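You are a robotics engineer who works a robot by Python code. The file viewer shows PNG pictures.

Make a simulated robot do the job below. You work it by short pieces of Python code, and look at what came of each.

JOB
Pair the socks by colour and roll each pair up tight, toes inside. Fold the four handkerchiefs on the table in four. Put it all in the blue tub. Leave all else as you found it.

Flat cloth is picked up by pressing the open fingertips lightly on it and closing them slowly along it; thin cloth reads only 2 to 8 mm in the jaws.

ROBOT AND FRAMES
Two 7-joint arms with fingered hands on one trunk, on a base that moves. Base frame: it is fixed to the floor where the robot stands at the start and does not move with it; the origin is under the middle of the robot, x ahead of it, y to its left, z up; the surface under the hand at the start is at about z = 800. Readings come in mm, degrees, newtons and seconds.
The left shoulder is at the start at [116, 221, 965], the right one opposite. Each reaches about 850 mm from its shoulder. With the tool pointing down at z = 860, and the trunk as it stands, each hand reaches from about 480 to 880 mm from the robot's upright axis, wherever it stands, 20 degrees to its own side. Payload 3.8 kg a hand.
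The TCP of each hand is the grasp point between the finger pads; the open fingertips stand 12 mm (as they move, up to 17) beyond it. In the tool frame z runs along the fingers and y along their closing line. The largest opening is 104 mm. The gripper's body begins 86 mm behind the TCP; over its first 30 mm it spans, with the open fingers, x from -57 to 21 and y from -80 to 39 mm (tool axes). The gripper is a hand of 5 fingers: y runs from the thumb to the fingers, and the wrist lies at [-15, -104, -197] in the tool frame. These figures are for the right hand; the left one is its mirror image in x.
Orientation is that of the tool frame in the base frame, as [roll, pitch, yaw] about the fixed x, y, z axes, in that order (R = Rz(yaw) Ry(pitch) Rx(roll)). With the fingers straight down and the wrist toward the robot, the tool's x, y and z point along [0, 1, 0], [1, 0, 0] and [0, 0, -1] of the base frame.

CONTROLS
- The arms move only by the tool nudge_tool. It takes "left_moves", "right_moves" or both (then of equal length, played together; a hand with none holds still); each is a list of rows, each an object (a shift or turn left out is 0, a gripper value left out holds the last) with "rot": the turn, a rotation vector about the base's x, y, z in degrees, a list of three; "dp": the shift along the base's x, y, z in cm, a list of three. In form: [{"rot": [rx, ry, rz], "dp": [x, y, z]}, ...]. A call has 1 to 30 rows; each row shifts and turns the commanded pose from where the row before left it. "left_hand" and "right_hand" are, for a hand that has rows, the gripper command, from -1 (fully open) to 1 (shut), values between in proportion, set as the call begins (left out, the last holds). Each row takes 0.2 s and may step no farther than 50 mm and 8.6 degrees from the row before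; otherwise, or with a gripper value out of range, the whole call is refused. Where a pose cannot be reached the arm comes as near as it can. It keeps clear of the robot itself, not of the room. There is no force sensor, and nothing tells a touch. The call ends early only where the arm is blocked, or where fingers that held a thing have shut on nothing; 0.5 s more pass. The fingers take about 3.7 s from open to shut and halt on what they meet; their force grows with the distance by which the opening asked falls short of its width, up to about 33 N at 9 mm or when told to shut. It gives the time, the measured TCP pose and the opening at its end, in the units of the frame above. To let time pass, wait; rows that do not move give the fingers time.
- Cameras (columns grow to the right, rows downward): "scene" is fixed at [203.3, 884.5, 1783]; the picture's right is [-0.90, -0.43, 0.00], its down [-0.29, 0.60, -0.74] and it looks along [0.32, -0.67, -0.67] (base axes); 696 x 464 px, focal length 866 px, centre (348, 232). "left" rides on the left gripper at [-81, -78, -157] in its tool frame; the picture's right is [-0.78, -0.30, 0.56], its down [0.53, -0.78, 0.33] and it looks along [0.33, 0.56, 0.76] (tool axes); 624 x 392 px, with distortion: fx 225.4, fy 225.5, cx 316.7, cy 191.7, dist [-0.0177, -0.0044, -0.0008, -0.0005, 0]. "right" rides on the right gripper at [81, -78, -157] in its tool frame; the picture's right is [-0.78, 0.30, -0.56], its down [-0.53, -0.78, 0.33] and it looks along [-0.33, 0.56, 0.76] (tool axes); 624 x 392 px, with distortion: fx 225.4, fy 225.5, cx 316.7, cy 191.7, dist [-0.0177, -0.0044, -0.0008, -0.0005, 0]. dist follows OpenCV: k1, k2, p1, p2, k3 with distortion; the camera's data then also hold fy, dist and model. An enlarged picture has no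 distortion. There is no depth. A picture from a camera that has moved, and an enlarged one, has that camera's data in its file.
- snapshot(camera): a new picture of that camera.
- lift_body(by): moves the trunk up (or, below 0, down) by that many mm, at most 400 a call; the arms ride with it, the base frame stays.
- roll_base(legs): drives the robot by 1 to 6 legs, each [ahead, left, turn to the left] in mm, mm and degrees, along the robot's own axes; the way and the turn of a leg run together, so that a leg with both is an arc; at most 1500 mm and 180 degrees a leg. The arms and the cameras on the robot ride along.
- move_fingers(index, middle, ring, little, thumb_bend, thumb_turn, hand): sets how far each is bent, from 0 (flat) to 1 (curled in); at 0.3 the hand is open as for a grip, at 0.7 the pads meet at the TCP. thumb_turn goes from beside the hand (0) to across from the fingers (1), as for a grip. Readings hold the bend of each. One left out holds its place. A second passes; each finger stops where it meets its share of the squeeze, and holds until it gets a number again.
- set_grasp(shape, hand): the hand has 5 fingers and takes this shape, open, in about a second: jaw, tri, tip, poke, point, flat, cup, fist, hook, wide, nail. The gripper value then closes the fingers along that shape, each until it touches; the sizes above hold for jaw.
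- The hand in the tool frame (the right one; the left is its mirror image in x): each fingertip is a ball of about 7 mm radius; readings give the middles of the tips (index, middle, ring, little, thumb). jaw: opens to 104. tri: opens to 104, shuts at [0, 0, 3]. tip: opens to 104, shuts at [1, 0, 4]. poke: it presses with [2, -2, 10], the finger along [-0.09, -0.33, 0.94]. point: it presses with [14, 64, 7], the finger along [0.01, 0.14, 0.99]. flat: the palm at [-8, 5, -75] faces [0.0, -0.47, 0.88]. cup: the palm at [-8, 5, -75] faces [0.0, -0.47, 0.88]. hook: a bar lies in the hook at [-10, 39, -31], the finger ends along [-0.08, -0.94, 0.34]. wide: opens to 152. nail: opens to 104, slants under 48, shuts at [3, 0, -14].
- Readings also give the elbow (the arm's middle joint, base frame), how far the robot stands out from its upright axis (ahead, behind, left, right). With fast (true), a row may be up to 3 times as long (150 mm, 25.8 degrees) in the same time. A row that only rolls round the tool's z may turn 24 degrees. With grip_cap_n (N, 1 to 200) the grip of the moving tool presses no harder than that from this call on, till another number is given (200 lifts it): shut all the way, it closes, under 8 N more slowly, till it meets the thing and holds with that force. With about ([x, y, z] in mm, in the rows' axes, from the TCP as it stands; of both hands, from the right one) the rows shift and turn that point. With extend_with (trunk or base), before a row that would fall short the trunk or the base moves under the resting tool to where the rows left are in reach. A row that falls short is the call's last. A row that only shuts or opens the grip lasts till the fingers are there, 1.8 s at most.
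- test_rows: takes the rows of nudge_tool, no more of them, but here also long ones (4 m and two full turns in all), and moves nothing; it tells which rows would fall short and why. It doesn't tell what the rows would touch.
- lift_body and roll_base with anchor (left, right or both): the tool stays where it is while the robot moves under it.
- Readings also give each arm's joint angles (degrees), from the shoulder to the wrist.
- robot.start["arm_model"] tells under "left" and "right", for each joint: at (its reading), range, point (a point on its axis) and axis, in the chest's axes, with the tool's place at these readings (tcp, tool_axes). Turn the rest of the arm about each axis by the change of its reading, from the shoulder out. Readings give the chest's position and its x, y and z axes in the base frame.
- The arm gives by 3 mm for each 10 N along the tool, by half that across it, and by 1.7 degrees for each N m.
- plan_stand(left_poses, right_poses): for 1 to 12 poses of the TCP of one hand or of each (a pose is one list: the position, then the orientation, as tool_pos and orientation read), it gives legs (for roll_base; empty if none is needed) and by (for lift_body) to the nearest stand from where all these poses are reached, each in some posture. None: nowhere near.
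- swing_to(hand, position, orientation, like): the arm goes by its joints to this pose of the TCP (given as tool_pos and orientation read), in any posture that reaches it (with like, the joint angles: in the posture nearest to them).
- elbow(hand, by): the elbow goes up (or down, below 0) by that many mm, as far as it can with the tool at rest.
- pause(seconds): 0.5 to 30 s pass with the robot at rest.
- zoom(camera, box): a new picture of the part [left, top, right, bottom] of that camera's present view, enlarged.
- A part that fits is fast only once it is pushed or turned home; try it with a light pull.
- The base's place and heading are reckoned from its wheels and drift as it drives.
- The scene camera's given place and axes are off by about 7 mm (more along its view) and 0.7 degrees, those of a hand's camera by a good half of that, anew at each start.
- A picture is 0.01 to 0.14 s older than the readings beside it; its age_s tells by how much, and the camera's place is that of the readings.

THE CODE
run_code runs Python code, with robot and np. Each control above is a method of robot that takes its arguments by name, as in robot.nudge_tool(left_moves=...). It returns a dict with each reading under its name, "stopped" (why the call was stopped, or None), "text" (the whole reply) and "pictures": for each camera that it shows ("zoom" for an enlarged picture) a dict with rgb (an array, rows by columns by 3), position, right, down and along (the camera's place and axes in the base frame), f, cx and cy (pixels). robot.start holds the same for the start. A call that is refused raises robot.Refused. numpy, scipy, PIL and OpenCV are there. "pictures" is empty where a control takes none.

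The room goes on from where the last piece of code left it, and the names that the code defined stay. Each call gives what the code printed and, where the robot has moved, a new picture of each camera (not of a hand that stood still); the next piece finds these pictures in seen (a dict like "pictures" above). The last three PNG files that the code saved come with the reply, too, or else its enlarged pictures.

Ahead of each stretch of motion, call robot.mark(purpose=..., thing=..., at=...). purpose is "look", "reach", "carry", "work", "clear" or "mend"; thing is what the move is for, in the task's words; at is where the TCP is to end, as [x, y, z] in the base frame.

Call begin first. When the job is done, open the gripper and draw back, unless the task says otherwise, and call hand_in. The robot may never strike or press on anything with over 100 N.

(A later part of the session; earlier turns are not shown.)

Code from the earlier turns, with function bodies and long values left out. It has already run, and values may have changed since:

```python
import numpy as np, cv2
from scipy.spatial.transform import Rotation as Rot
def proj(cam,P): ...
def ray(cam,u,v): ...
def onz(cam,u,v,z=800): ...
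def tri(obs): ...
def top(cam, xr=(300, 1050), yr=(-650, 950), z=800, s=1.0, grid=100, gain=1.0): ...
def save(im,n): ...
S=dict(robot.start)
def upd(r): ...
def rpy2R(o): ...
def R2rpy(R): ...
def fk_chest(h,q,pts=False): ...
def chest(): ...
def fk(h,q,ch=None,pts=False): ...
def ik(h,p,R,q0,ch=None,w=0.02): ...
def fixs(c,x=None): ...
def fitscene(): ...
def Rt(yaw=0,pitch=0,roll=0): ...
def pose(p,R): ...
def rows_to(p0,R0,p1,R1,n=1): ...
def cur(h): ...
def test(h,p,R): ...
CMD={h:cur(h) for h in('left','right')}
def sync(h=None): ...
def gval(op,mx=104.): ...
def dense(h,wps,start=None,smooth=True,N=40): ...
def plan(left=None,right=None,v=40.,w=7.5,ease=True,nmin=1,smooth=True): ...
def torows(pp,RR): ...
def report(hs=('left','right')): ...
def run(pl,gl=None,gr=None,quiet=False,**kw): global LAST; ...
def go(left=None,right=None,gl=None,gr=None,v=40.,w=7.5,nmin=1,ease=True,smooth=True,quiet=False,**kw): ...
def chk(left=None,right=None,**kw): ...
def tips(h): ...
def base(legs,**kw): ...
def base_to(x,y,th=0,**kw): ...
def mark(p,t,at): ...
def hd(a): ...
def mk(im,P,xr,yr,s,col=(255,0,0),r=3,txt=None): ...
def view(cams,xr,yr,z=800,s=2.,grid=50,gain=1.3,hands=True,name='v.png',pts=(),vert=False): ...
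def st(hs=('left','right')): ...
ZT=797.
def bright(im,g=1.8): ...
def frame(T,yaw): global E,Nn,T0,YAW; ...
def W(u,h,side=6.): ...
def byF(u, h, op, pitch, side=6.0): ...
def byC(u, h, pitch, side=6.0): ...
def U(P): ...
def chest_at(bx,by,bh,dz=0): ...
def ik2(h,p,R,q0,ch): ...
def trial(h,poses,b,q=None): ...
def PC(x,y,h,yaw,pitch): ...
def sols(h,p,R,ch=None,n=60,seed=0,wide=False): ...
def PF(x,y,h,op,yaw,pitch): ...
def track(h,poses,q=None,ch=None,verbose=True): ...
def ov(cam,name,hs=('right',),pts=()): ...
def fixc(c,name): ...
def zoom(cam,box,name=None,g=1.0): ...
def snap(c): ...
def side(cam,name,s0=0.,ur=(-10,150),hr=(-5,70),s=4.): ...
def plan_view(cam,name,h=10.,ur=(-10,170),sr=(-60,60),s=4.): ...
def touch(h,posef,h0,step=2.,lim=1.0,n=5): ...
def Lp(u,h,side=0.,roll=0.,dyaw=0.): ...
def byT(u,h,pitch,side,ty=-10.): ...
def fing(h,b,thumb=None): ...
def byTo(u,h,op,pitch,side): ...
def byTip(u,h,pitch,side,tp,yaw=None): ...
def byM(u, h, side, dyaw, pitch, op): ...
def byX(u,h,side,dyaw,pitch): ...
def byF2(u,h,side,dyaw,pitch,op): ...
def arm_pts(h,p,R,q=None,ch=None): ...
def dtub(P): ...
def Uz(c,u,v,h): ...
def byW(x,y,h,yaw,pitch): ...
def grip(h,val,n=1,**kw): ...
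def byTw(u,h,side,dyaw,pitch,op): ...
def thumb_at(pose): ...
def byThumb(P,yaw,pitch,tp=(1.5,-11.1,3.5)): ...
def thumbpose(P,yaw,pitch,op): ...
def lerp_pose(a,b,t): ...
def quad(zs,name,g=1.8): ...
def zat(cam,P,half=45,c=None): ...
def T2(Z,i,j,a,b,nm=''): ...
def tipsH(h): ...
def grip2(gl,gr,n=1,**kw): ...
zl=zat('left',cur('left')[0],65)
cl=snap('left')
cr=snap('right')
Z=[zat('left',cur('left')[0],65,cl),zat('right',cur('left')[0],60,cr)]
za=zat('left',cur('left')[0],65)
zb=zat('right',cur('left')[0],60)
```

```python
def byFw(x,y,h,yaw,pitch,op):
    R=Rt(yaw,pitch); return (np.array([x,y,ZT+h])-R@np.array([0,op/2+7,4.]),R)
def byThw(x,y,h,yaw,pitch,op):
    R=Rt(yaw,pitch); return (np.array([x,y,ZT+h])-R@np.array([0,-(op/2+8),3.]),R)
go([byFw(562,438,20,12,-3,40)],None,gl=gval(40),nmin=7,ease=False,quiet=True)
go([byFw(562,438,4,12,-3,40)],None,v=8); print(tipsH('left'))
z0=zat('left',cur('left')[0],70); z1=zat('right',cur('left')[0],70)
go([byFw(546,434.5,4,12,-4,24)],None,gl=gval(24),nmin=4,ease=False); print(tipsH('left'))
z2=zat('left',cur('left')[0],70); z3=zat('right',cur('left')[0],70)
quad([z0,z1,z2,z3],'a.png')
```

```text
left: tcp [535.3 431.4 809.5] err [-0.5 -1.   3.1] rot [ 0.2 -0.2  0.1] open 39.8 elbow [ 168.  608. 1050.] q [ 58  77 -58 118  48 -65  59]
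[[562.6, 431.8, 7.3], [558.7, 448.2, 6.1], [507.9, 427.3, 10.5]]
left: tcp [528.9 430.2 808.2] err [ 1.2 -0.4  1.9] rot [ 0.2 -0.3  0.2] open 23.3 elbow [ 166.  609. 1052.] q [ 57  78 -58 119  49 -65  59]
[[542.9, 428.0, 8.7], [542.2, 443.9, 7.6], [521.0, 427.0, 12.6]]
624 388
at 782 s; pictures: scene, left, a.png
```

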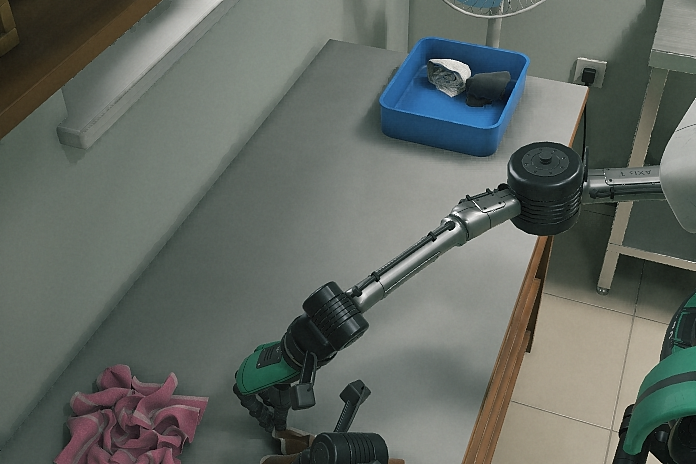

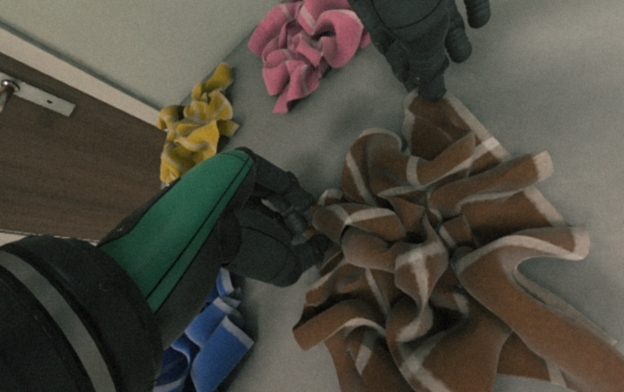

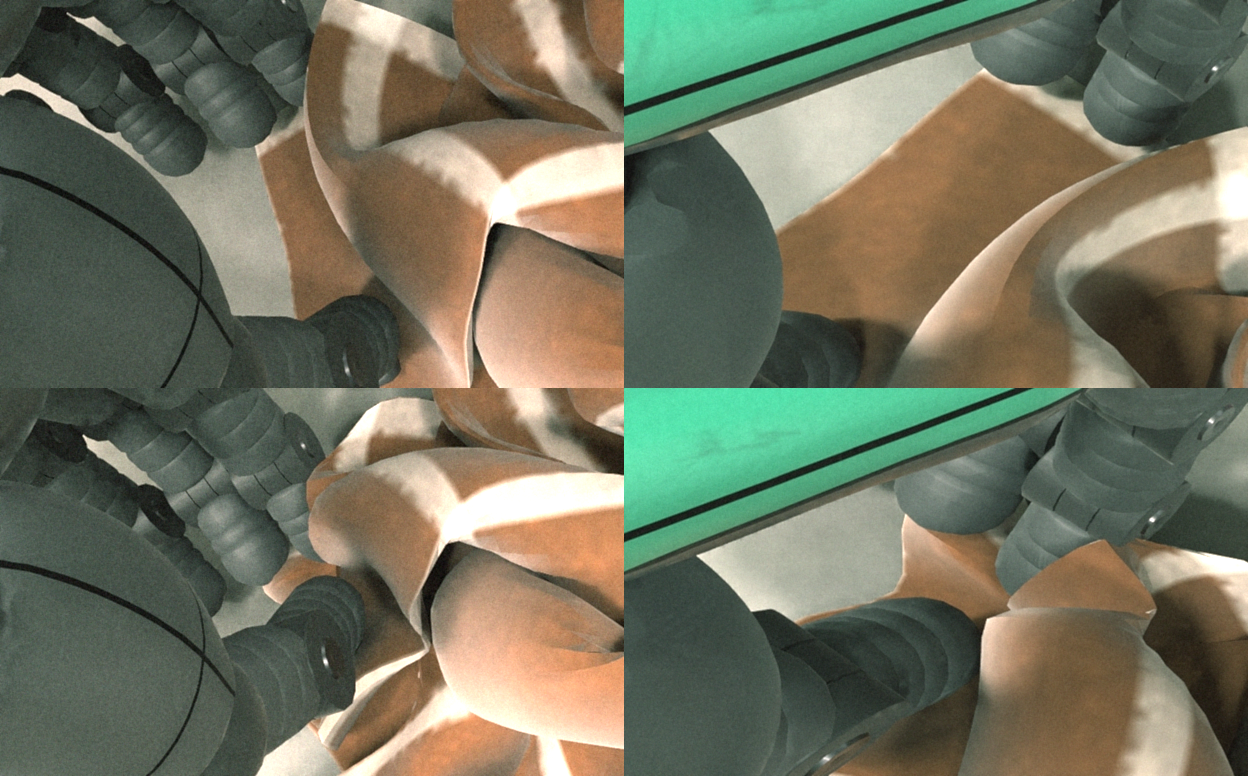

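```python
go([byW(528,432,30,12,0)],None,v=12,quiet=True)
fing('left',0.47,0.67)
upd(robot.pause(seconds=0.5))
p,R=cur('left'); TL=(tips('left')-p)@R; print(np.round(TL,1),S['left_bend'])
z0=zat('left',[540,430,800],70); z1=zat('right',[540,430,800],70)
quad([z0,z1],'a.png')
```

```text
[[ -6.3  36.6   3.9]
 [ 11.3  37.4   3.6]
 [ 28.4  36.7   0.3]
 [ 41.9  37.7 -12.4]
 [ -0.6 -11.7   3.1]] [0.47, 0.47, 0.47, 0.48, 0.68, 1.0]
624 388
at 786 s; pictures: scene, left, a.png
```

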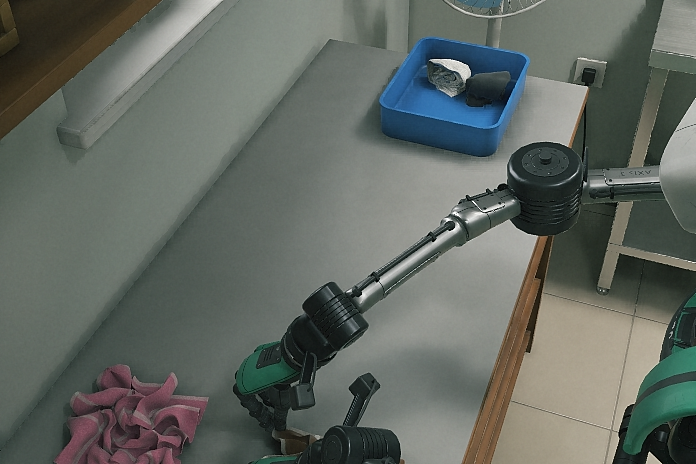

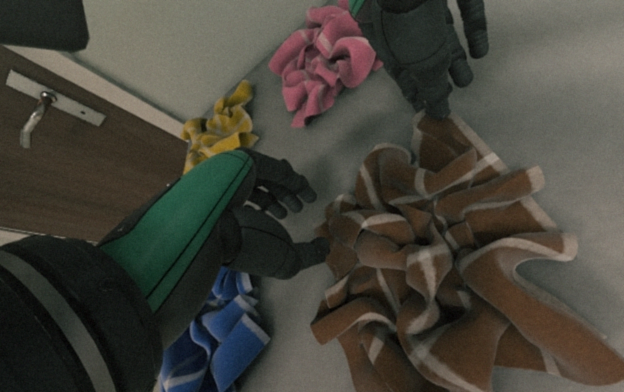

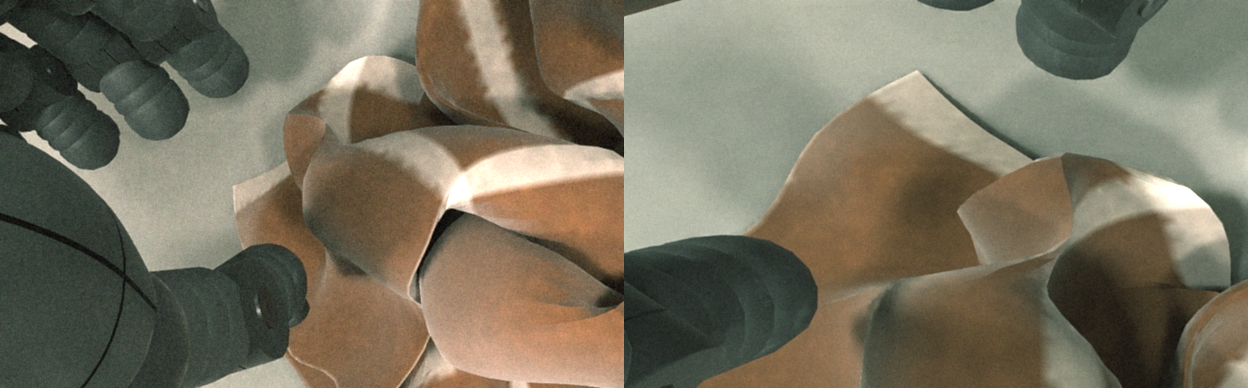

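```python
view([z0,z1],(480,590),(380,480),z=800,s=6,grid=10,gain=1.6,hands=False,name='a.png')
```

```text
at 786 s; pictures: a.png
```

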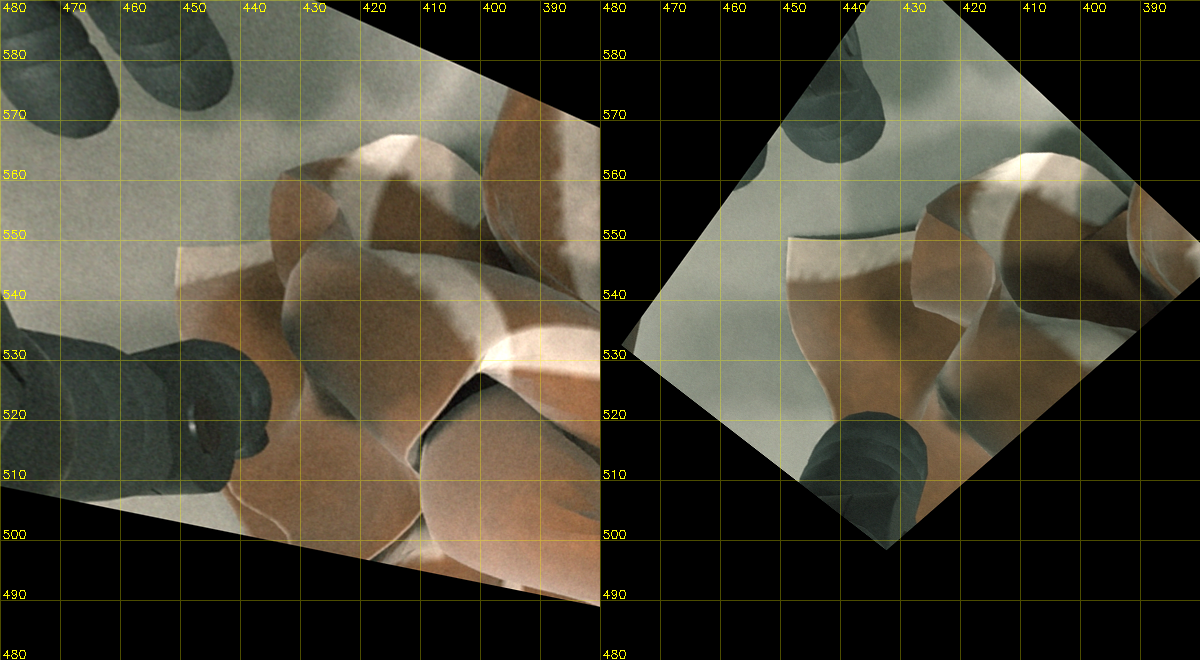

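```python
def byPt(P,yaw,pitch,tp,roll=0):
    R=Rt(yaw,pitch,roll); return (np.array([P[0],P[1],ZT+P[2]],float)-R@np.array(tp,float),R)
fing('left',0.52)
p,R=cur('left'); TL=(tips('left')-p)@R; print(np.round(TL,1))
go([byPt((545,441,16),22,-1.5,TL[0]),byPt((545,441,4),22,-1.5,TL[0])],None,v=8); print(tipsH('left'))
z0=zat('left',cur('left')[0],70); z1=zat('right',cur('left')[0],70)
fing('left',0.72); print(tipsH('left'),S['left_bend'])
z2=zat('left',cur('left')[0],70); z3=zat('right',cur('left')[0],70)
quad([z0,z1,z2,z3],'a.png')
```

```text
[[ -5.6  30.1   4.3]
 [ 10.9  31.1   3.5]
 [ 28.4  32.2   0.1]
 [ 42.9  36.3 -12.1]
 [ -0.6 -11.7   3.1]]
left: tcp [514.8 433.7 809.7] err [-0.3 -1.3  3.6] rot [-0.  -0.2  0.1] open 27.6 elbow [ 160.  611. 1058.] q [ 59  80 -62 124  42 -70  74]
[[544.7, 439.8, 7.7], [539.4, 455.5, 8.5], [504.1, 428.7, 9.9]]
[[541.9, 437.9, 8.1], [525.4, 450.3, 9.8], [504.9, 429.3, 10.7]] [0.55, 0.65, 0.65, 0.69, 0.67, 1.0]
624 388
at 790 s; pictures: scene, left, a.png
```

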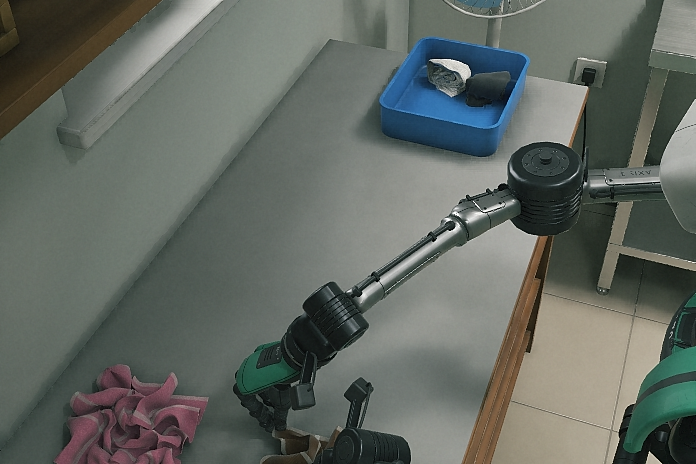

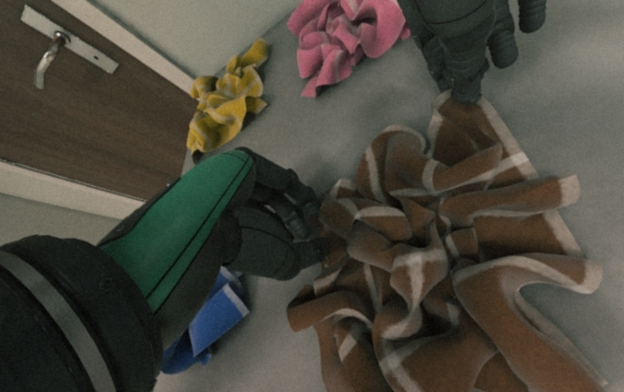

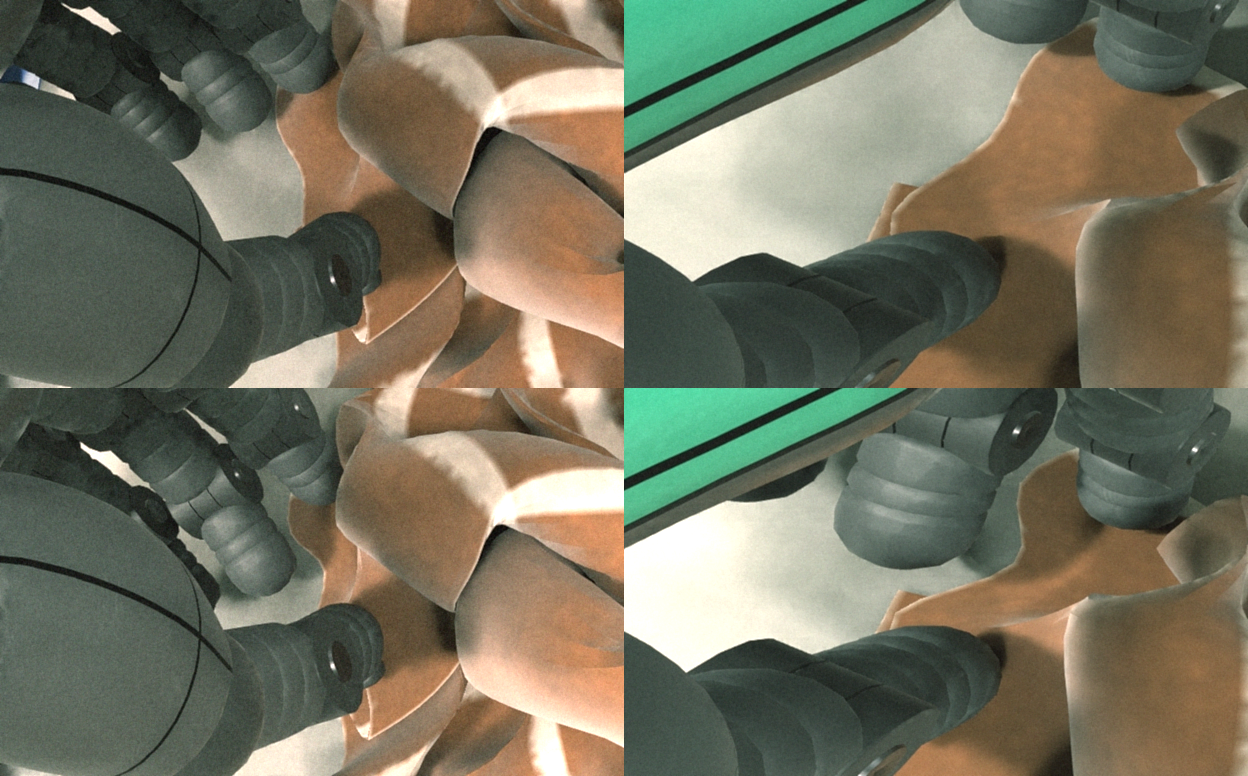

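```python
p,R=CMD['left']
go([(p+[0,0,2.2],R)],None); print(tipsH('left'))
fing('left',0.72); print(tipsH('left'),S['left_bend']); report(['left'])
z2=zat('left',cur('left')[0],70); z3=zat('right',cur('left')[0],70)
quad([z2,z3],'a.png')
```

```text
left: tcp [515.9 434.7 810.3] err [ 0.8 -0.3  2. ] rot [ 0.1 -0.4  0.2] open 12.4 elbow [ 160.  611. 1058.] q [ 59  80 -62 124  42 -70  74]
[[532.3, 433.7, 7.8], [514.3, 445.7, 13.7], [504.6, 429.3, 10.3]]
[[520.3, 430.0, 11.0], [513.6, 445.3, 13.0], [505.6, 429.6, 10.5]] [0.72, 0.72, 0.72, 0.72, 0.68, 1.0]
left: tcp [515.2 434.3 809.6] err [ 0.1 -0.7  1.3] rot [-0.1 -0.1  0.1] open 0.2 elbow [ 160.  611. 1058.] q [ 59  80 -62 124  42 -70  74]
624 388
at 792 s; pictures: scene, left, a.png
```

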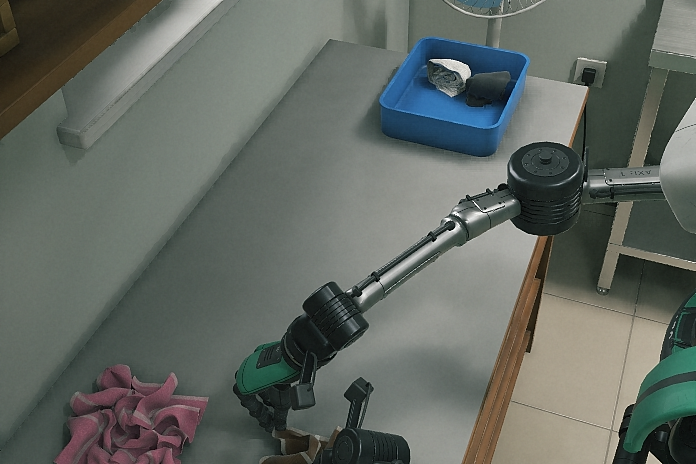

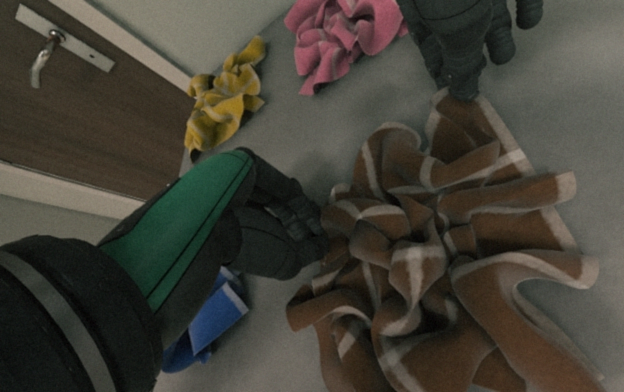

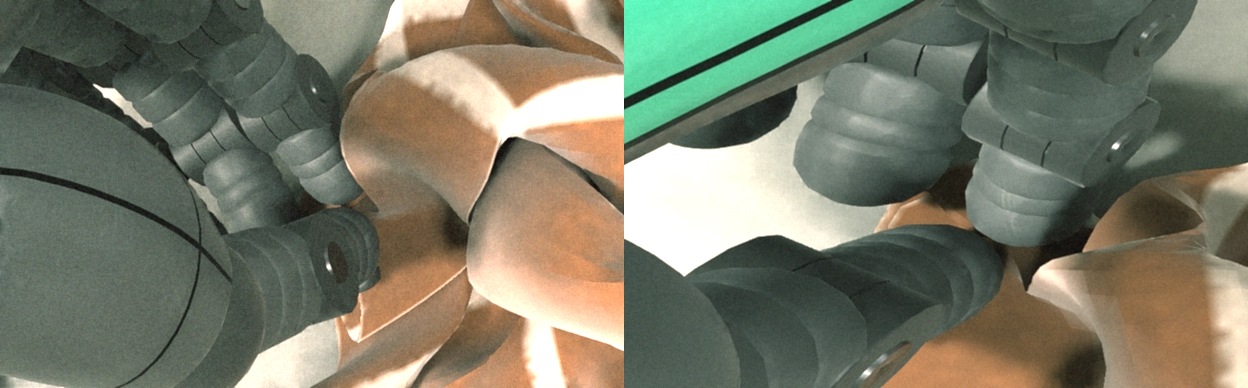

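```python
p,R=CMD['left']
go([(p+[0,0,18],R)],None,v=9,quiet=True); print(tipsH('left'),S['left_opening'])
z2=zat('left',cur('left')[0],70); z3=zat('right',cur('left')[0],70)
quad([z2,z3],'a.png')
```

```text
[[519.8, 430.0, 27.4], [513.1, 445.3, 29.4], [503.1, 428.9, 27.0]] 0.2
624 388
at 793 s; pictures: scene, left, a.png
```

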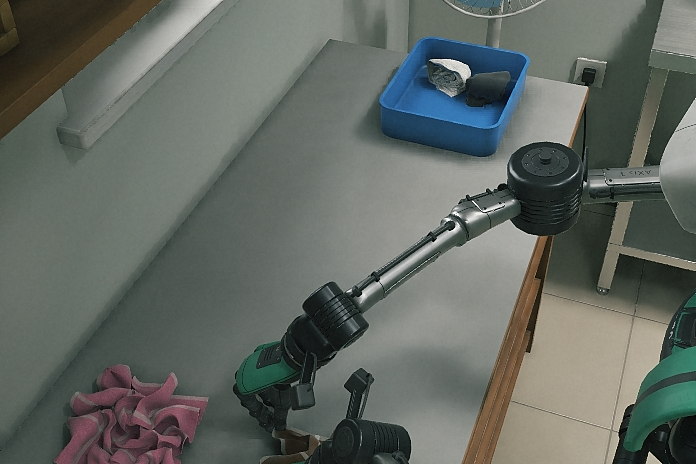

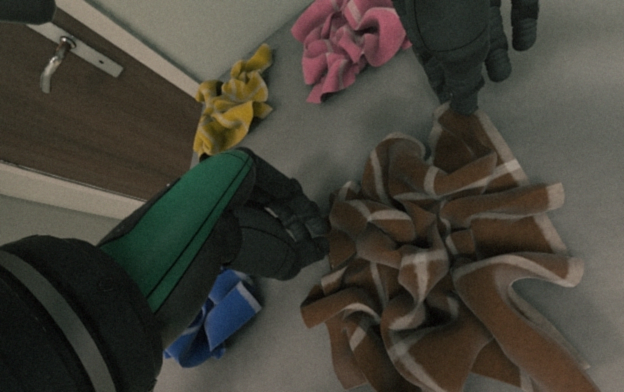

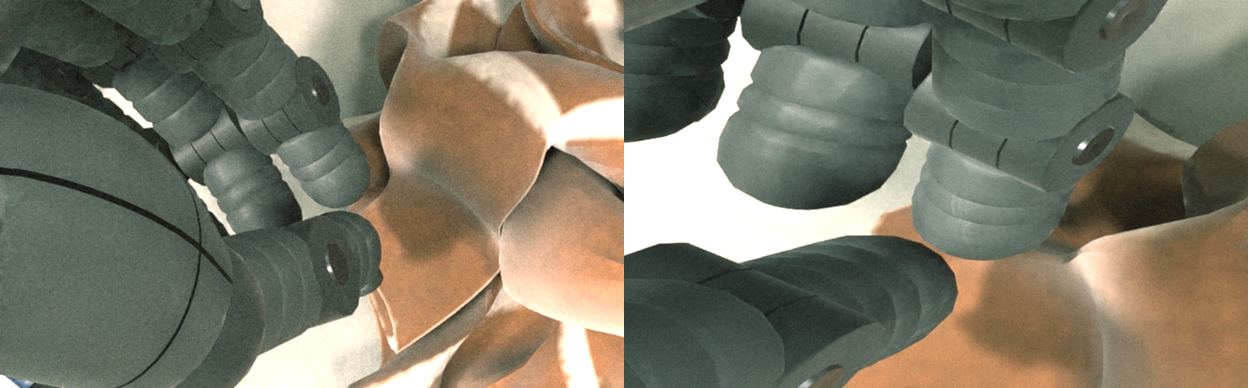

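```python
Rw=[byW(625,230,70,12,-6),byW(650,60,90,8,-6)]
Lw=[byW(530,420,70,10,0),byW(560,380,95,0,0)]
mark('work','brown handkerchief: spread',Rw[-1][0])
if chk(Lw,Rw): go(Lw,Rw,gl=gval(60),v=26)
cl=snap('left'); cr=snap('right'); cs=snap('scene')
view([cl,cr,cs],(380,760),(0,500),z=802,s=1.3,grid=50,gain=1.5,hands=False,name='a.png')
```

```text
8 rows: every row is in reach
left fingertips at the last pose, as now bent (base frame): [[563.0, 373.0, 894.0], [563.0, 390.0, 896.0], [563.0, 406.0, 899.0], [565.0, 420.0, 910.0], [548.0, 378.0, 893.0]]
right fingertips at the last pose, as now bent (base frame): [[652.0, 64.0, 887.0], [656.0, 49.0, 884.0], [653.0, 32.0, 891.0], [659.0, 17.0, 903.0], [642.0, 57.0, 887.0]]
left: tcp [560.  378.8 896.7] err [ 0.  -1.2  0.7] rot [-0.   0.1  0.1] open 61.0 elbow [ 200.  597. 1052.] q [ 68  71 -55 119  57 -72  46]
right: tcp [650.6  59.  890.8] err [ 0.2 -1.1 -0.2] rot [0.3 0.  0.2] open 0.0 elbow [ 365. -226. 1096.] q [100  28 -89  85  65 -70  53]
at 796 s; pictures: scene, right, left, a.png
```

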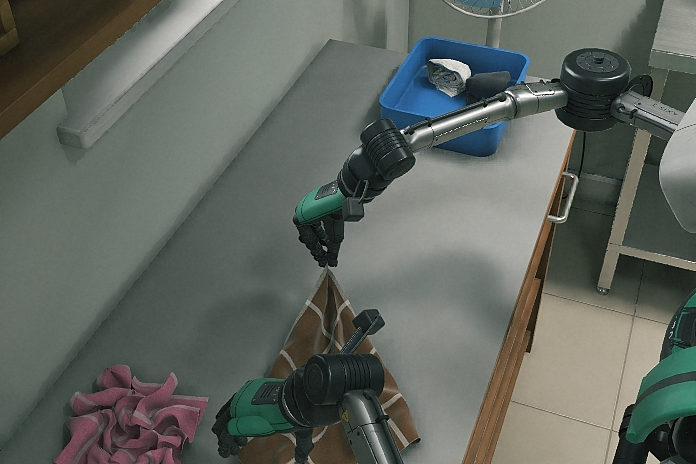

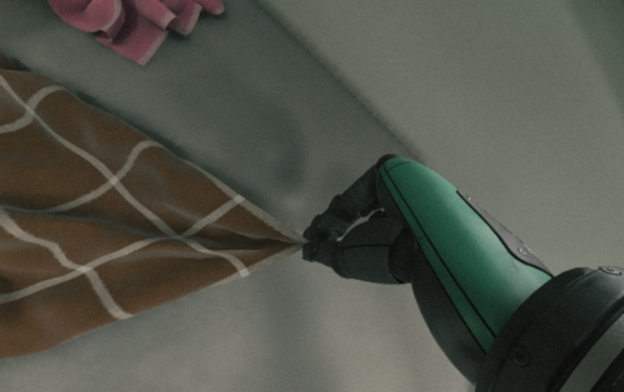

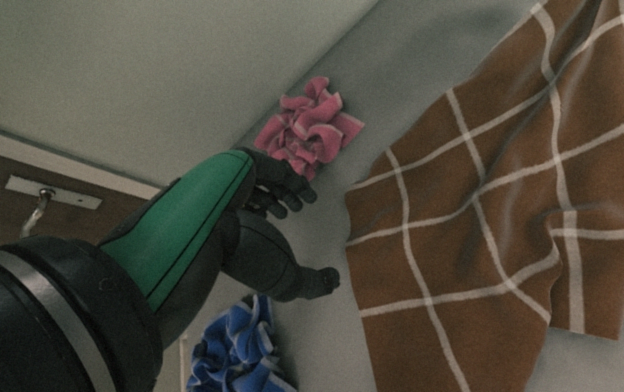

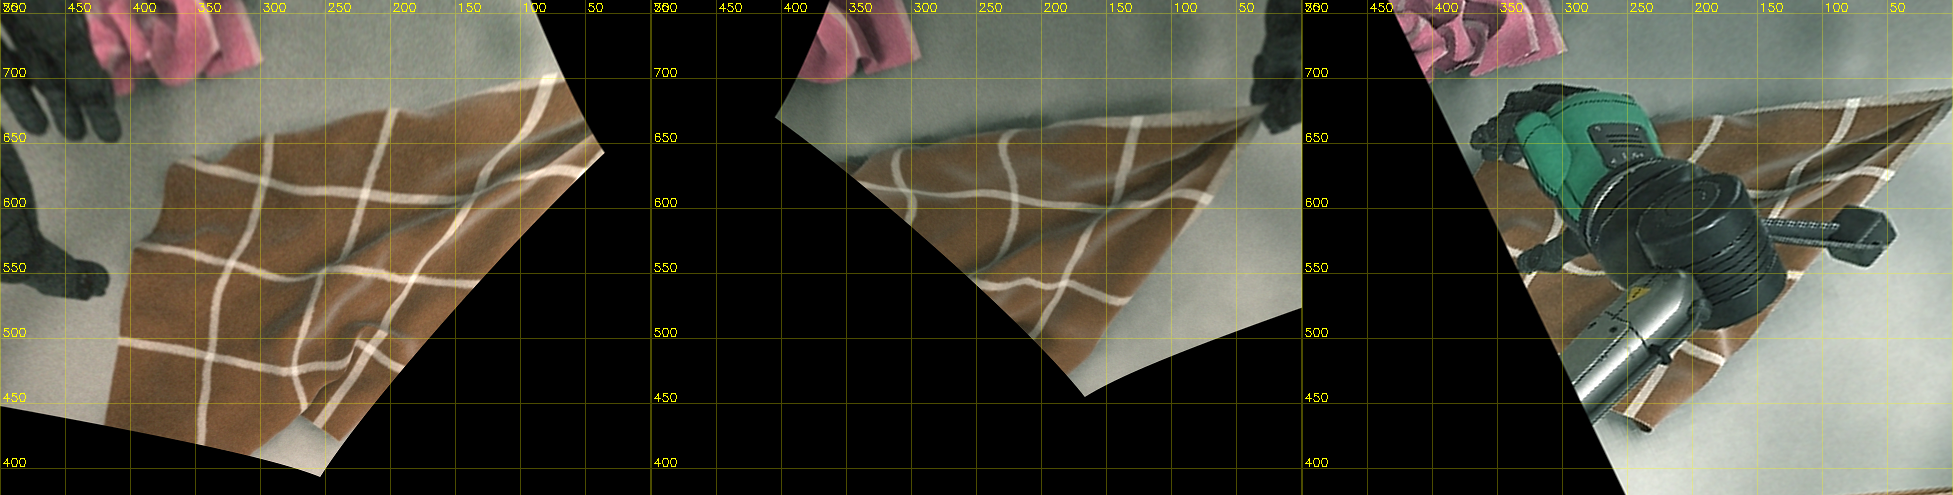

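```python
z0=zat('left',[630,350,800],75,cl); z1=zoom('right',[0,20,130,140]); z2=zoom('left',[330,250,624,392]); z3=zoom('scene',[220,250,440,464])
quad([z0,z1,z2,z3],'a.png',1.6)
```

```text
624 388
at 796 s; pictures: a.png
```

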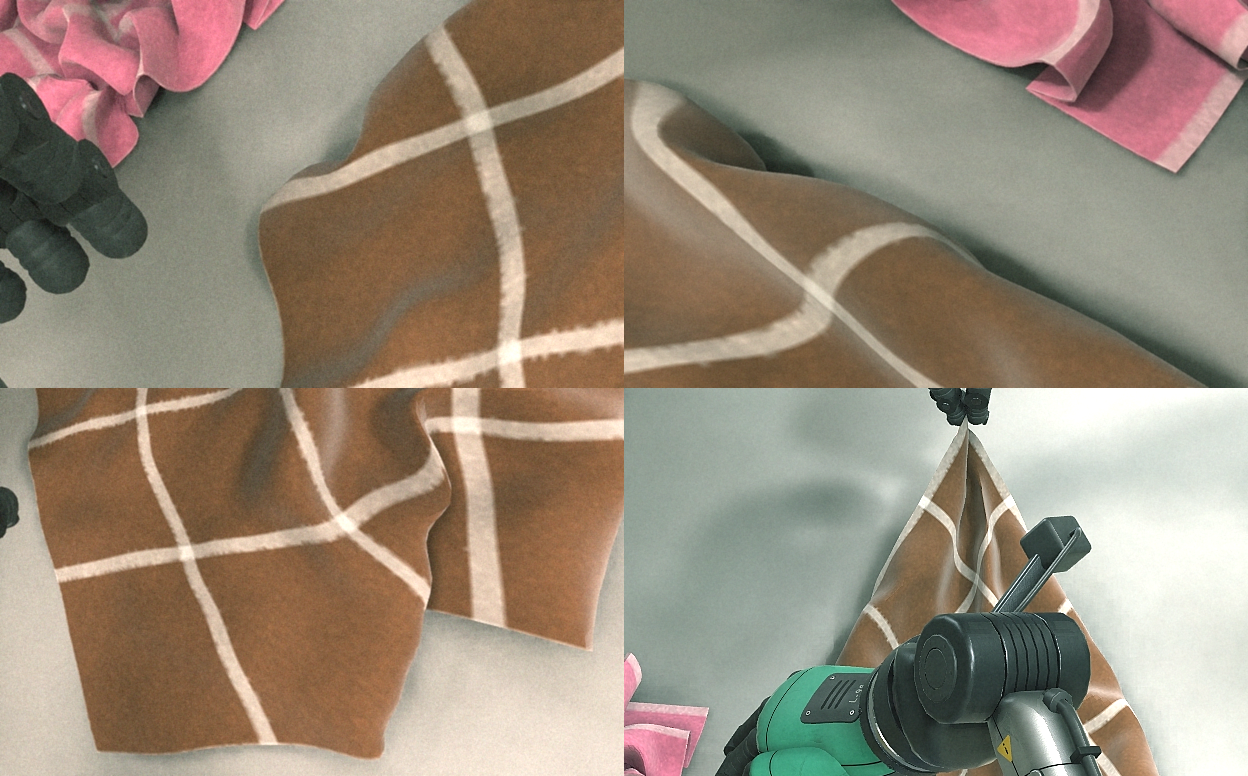

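```python
Rw=[byW(630,90,220,8,-6),byW(590,130,345,8,-4)]
Lw=[byW(570,400,100,-15,0),byW(580,415,105,-30,0)]
mark('work','brown handkerchief: lift so the next corner hangs free',Rw[-1][0])
if chk(Lw,Rw): go(Lw,Rw,v=30)
upd(robot.pause(seconds=1.0))
cl=snap('left'); cr=snap('right'); cs=snap('scene')
```

```text
8 rows: every row is in reach
left fingertips at the last pose, as now bent (base frame): [[608.0, 391.0, 902.0], [617.0, 405.0, 902.0], [625.0, 419.0, 905.0], [635.0, 431.0, 918.0], [547.0, 433.0, 903.0]]
right fingertips at the last pose, as now bent (base frame): [[592.0, 134.0, 1142.0], [596.0, 119.0, 1140.0], [593.0, 102.0, 1146.0], [599.0, 88.0, 1158.0], [582.0, 128.0, 1141.0]]
left: tcp [579.7 413.8 906.3] err [-0.3 -1.2  0.3] rot [ 0.1  0.1 -0.1] open 61.0 elbow [ 195.  600. 1056.] q [ 68  73 -51 104  84 -62  -3]
right: tcp [ 589.9  129.2 1145.2] err [-0.4 -0.8 -0.8] rot [ 0.2  0.  -0. ] open 0.0 elbow [ 358. -164. 1217.] q [124  16 -78  76  80 -93  53]
at 800 s; pictures: scene, right, left
```

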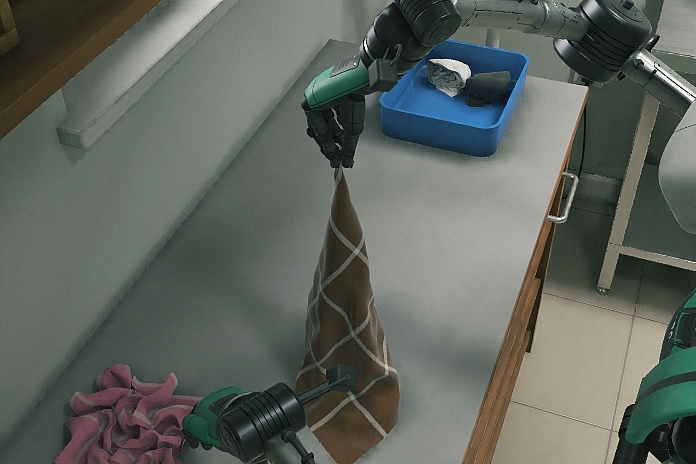

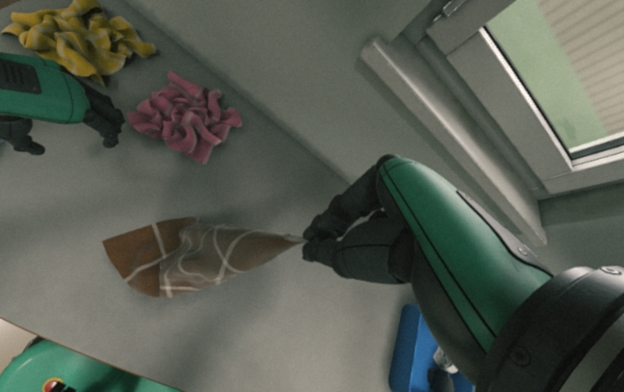

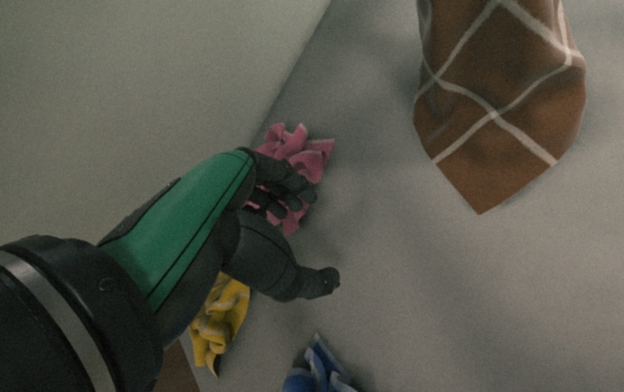

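```python
z0=zoom('right',[90,180,320,320]); z1=zoom('left',[380,0,624,220]); z2=zoom('scene',[250,150,450,464]); z3=zoom('right',[140,200,260,300])
save(bright(z0['rgb'],1.8),'a.png'); save(bright(z2['rgb'],1.5),'b.png'); save(bright(z1['rgb'],1.6),'c.png')
```

```text
at 800 s; pictures: a.png, b.png, c.png
```

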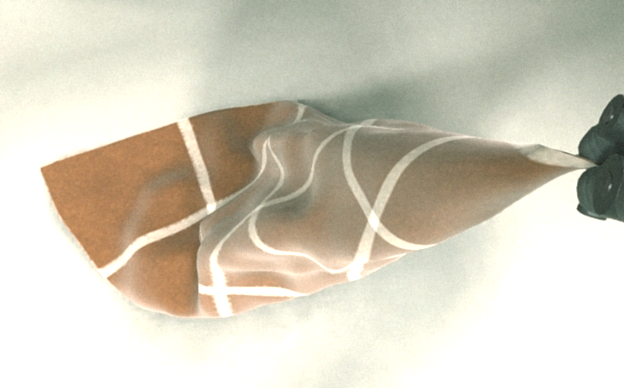

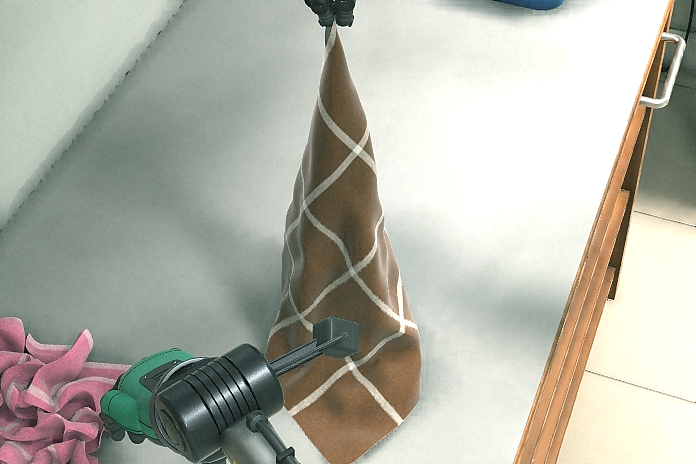

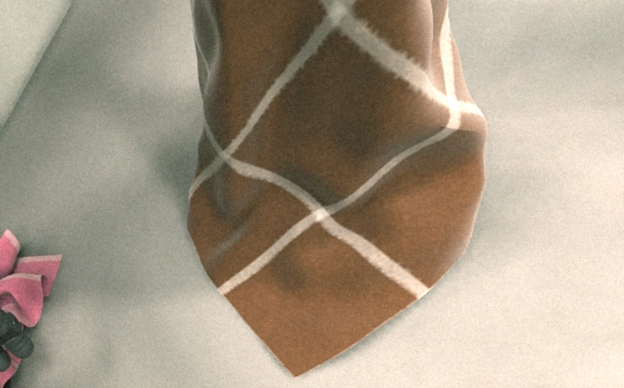

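```python
path=[byW(590,100,400,30,0),byW(580,40,445,90,0),byW(570,20,450,140,-8),byW(565,20,450,180,-15)]
trial('right',path,S['robot x, y, heading']); chk(None,path)
print(S['trunk travel left (down, up)'],S['chest position'])
for roll in (-50,50):
    R=Rt(0,0,roll); print(roll,np.round(R[:,2],2)); trial('left',[(np.array([580,110,930.]),R)],S['robot x, y, heading'])
```

```text
[27.7, 109.5, 0.1]
   e0 q[ 74  94 -84  26] el[ 338 -199 1238]
   e0 q[  35  129 -104  -50] el[ 339 -154 1256]
   e42 q[  35  163 -114 -103] el[ 312 -131 1296]
   e51 q[  46  163 -114 -149] el[ 276 -113 1330]
25 rows: right hand would fall short: row 14, 15, 16, 17, 18, 19, 20, 21, 22, 23, 24 (row 14: joint 6 at its end (1 is at the shoulder); short by 3.0 mm and 5.0 degrees; the last pose is in reach with the trunk moved by 200.0 mm; with extend_with the robot looks for a place from which the rows are in reach)
right fingertips at the last pose, as now bent (base frame): [[562.0, 16.0, 1246.0], [560.0, 31.0, 1244.0], [565.0, 48.0, 1251.0], [559.0, 63.0, 1262.0], [573.0, 21.0, 1248.0]]
[-184.0, 273.0] [54.7, 107.6, 1107.6]
-50 [ 0.   -0.77 -0.64]
[27.7, 109.5, 0.1]
   e0 q[114  54 -50  74] el[270 511 953]
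50 [ 0.    0.77 -0.64]
[27.7, 109.5, 0.1]
   e0 q[  76   68 -101   62] el[ 366  258 1181]
at 800 s; pictures: scene
```

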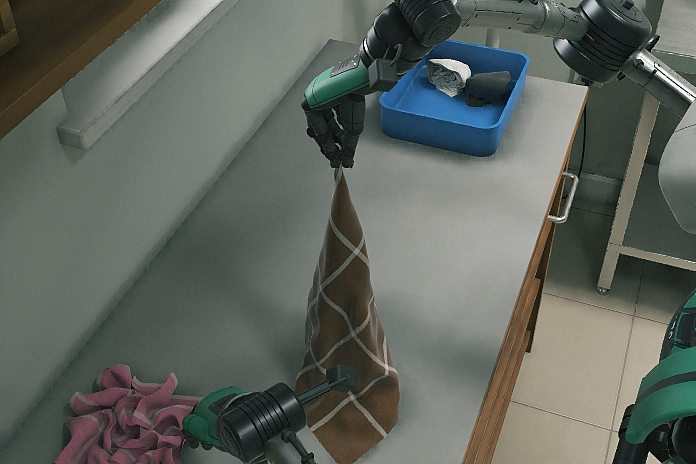

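```python
mark('work','brown handkerchief: turn its free corners to the left hand',[575,40,1250])
r=upd(robot.lift_body(by=130)); sync(); report(('left','right')); print(S['chest position'])
path=[byW(585,100,462,50,0),byW(578,65,455,105,-8),byW(572,45,452,150,-18),byW(570,40,452,182,-22)]
trial('right',path,S['robot x, y, heading']); ok=chk(None,path)
```

```text
left: tcp [ 579.9  414.3 1034.9] err [0. 0. 0.] rot [0. 0. 0.] open 61.0 elbow [ 193.  567. 1144.] q [ 50  58 -34  93  75 -72  -9]
right: tcp [ 590.6  129.3 1273.7] err [0. 0. 0.] rot [0. 0. 0.] open 0.0 elbow [ 344. -113. 1283.] q [  98    4  -51   67   51 -104   40]
[14.2, 107.6, 1242.5]
[27.7, 109.5, 0.1]
   e0 q[ 72  84 -86   1] el[ 334 -189 1286]
   e0 q[  33  124 -102  -69] el[ 328 -120 1345]
   e3 q[  23  157 -114 -122] el[ 312  -65 1372]
   e0 q[  35  144 -114 -150] el[ 304  -84 1391]
25 rows: right hand would fall short: row 20 (row 20: joint 5, 6 at its end (1 is at the shoulder); short by 2.0 mm and 7.0 degrees; another posture of the arm reaches the last pose; with extend_with the robot looks for a place from which the rows are in reach)
right fingertips at the last pose, as now bent (base frame): [[566.0, 36.0, 1250.0], [565.0, 51.0, 1247.0], [568.0, 69.0, 1255.0], [560.0, 83.0, 1265.0], [577.0, 42.0, 1253.0]]
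at 803 s; pictures: scene, right, left
```

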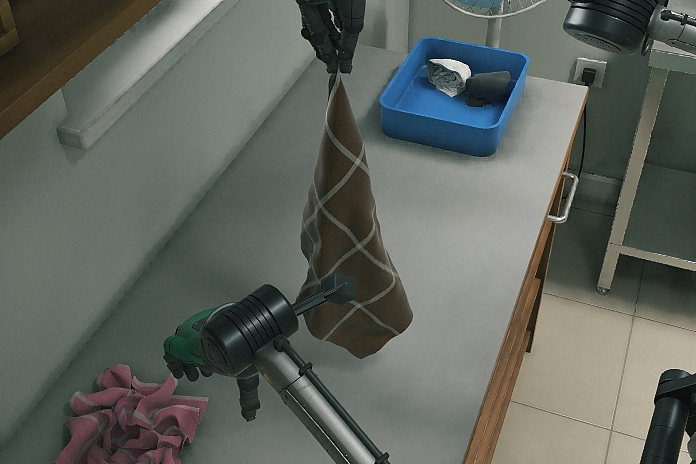

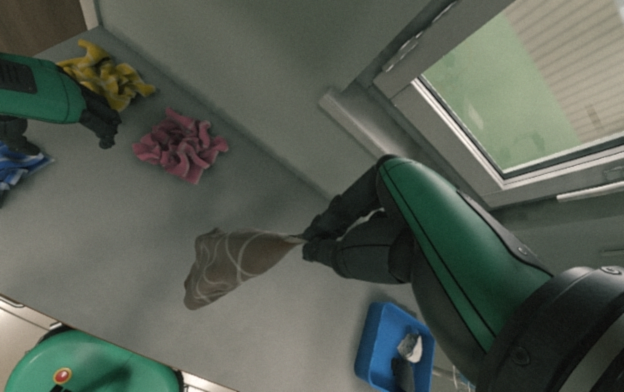

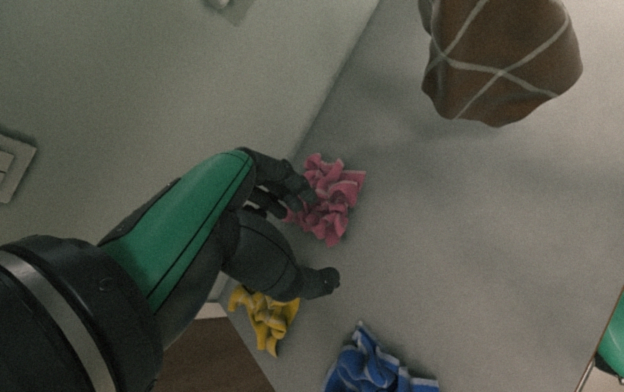

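```python
for path in ([byW(580,90,470,50,4),byW(565,40,468,105,4),byW(550,10,466,150,-6),byW(550,10,466,180,-14)],
             [byW(580,90,470,50,4),byW(555,20,468,105,8),byW(530,-20,466,150,0),byW(530,-20,466,178,-10)]):
    trial('right',path,S['robot x, y, heading']); ok=chk(None,path)
    if ok: break
if ok:
    go(None,path,v=30,w=7); upd(robot.pause(seconds=2.5))
    cl=snap('left'); cr=snap('right'); cs=snap('scene')
    z1=zoom('scene',[280,0,520,330],'a.png',1.6)
```

```text
[27.7, 109.5, 0.1]
   e0 q[ 77  83 -84   3] el[ 330 -208 1273]
   e0 q[  43  127 -101  -66] el[ 328 -176 1325]
   e16 q[  37  163 -114 -120] el[ 305 -124 1393]
   e13 q[  42  163 -114 -154] el[ 285  -97 1421]
25 rows: right hand would fall short: row 18, 19, 20, 21, 22, 23, 24 (row 18: joint 6 at its end (1 is at the shoulder); short by 4.0 mm and 6.0 degrees; the last pose is in reach with the trunk moved by 50.0 mm; with extend_with the robot looks for a place from which the rows are in reach)
right fingertips at the last pose, as now bent (base frame): [[546.0, 6.0, 1264.0], [545.0, 21.0, 1262.0], [549.0, 38.0, 1269.0], [544.0, 53.0, 1280.0], [557.0, 11.0, 1266.0]]
[27.7, 109.5, 0.1]
   e0 q[ 77  83 -84   3] el[ 330 -208 1273]
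   e0 q[  50  128 -101  -64] el[ 323 -207 1311]
   e20 q[  46  163 -114 -118] el[ 297 -166 1397]
   e14 q[  50  163 -114 -152] el[ 275 -126 1433]
25 rows: right hand would fall short: row 19, 20, 21, 22, 23, 25 (row 19: joint 5, 6 at its end (1 is at the shoulder); short by 6.0 mm and 7.0 degrees; the last pose is in reach with the trunk moved by 50.0 mm; with extend_with the robot looks for a place from which the rows are in reach)
right fingertips at the last pose, as now bent (base frame): [[525.0, -23.0, 1264.0], [525.0, -8.0, 1262.0], [531.0, 8.0, 1269.0], [526.0, 24.0, 1280.0], [537.0, -19.0, 1266.0]]
at 805 s; pictures: scene
```

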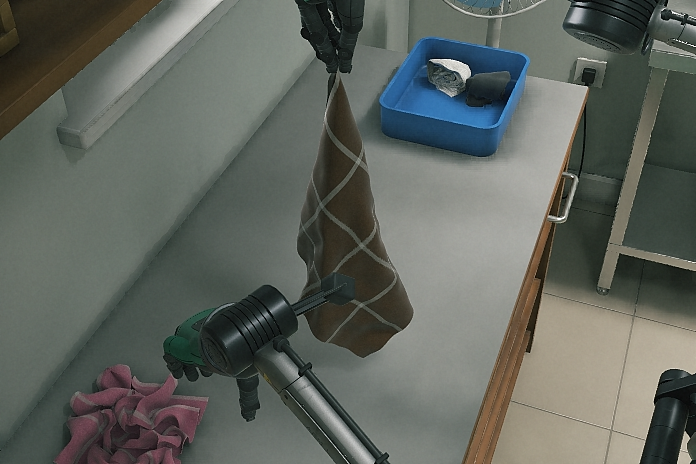

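```python
def lean(pose,dirh,ang):
    """swing the fingertips toward heading dirh by ang, about the TCP"""
    ax=np.cross([0,0,-1.],hd(dirh)); return (pose[0],Rot.from_rotvec(np.radians(ang)*ax).as_matrix()@pose[1])
path=[lean(byW(590,100,470,50,-8),15,8),lean(byW(595,60,468,105,-18),15,16),lean(byW(600,30,466,150,-26),15,16),lean(byW(600,30,466,182,-28),15,14)]
trial('right',path,S['robot x, y, heading']); ok=chk(None,path)
if ok:
    go(None,path,v=30,w=7); upd(robot.pause(seconds=2.5))
    cl=snap('left'); cr=snap('right'); cs=snap('scene')
    z1=zoom('scene',[260,0,500,330],'a.png',1.6)
```

```text
[27.7, 109.5, 0.1]
   e0 q[ 70  83 -86   0] el[ 333 -181 1301]
   e0 q[ 56 109 -91 -63] el[ 321 -169 1348]
   e0 q[  58  119  -95 -108] el[ 304 -167 1385]
   e0 q[  60  120  -97 -139] el[ 296 -167 1397]
25 rows: every row is in reach
right fingertips at the last pose, as now bent (base frame): [[597.0, 26.0, 1263.0], [597.0, 42.0, 1262.0], [597.0, 58.0, 1271.0], [586.0, 72.0, 1279.0], [607.0, 31.0, 1270.0]]
right: tcp [ 597.9   30.2 1268.4] err [-0.2  0.3  1.9] rot [-0.2 -0.4 -0.5] open 0.0 elbow [ 323. -168. 1343.] q [ 113   16  -77   60   96 -110 -134]
at 813 s; pictures: scene, right, a.png
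```

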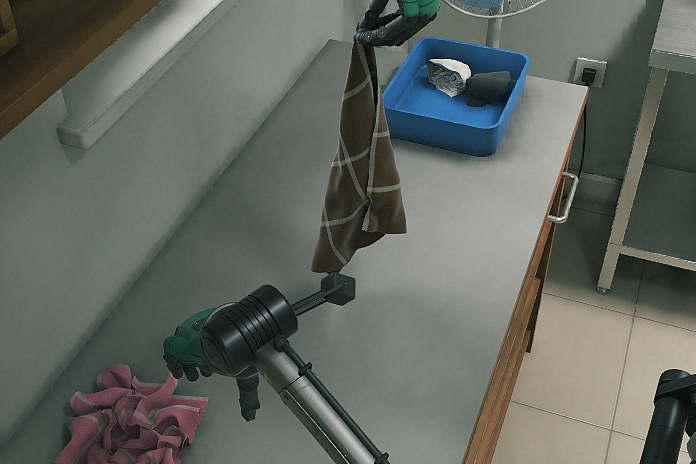

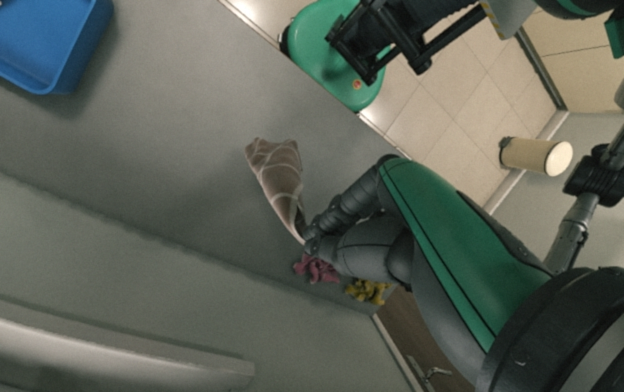

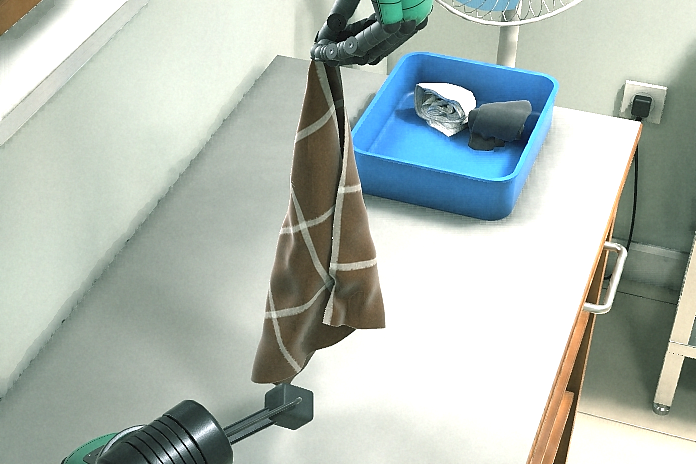

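```python
Lw=[(np.array([600,215,965.]),Rt(-20,0,-40))]
mark('reach','brown handkerchief: next corner',Lw[-1][0])
if chk(Lw,None): go(Lw,None,gl=gval(44),v=35)
upd(robot.pause(seconds=1.0))
cl=snap('left'); cr=snap('right'); cs=snap('scene')
z0=zat('left',[600,50,965],110,cl); z1=zat('scene',[600,50,965],60,cs); z2=zat('right',[600,50,965],60,cr)
quad([z0,z1,z2],'a.png')
```

```text
7 rows: every row is in reach
left fingertips at the last pose, as now bent (base frame): [[632.0, 196.0, 967.0], [637.0, 208.0, 956.0], [642.0, 221.0, 948.0], [651.0, 239.0, 949.0], [564.0, 226.0, 964.0]]
left: tcp [599.9 214.3 965.8] err [-0.1 -0.7  0.8] rot [-0.1 -0.   0.2] open 43.4 elbow [ 236.  479. 1067.] q [ 44  34 -35  80  82 -60   9]
624 388
at 816 s; pictures: scene, left, a.png
```

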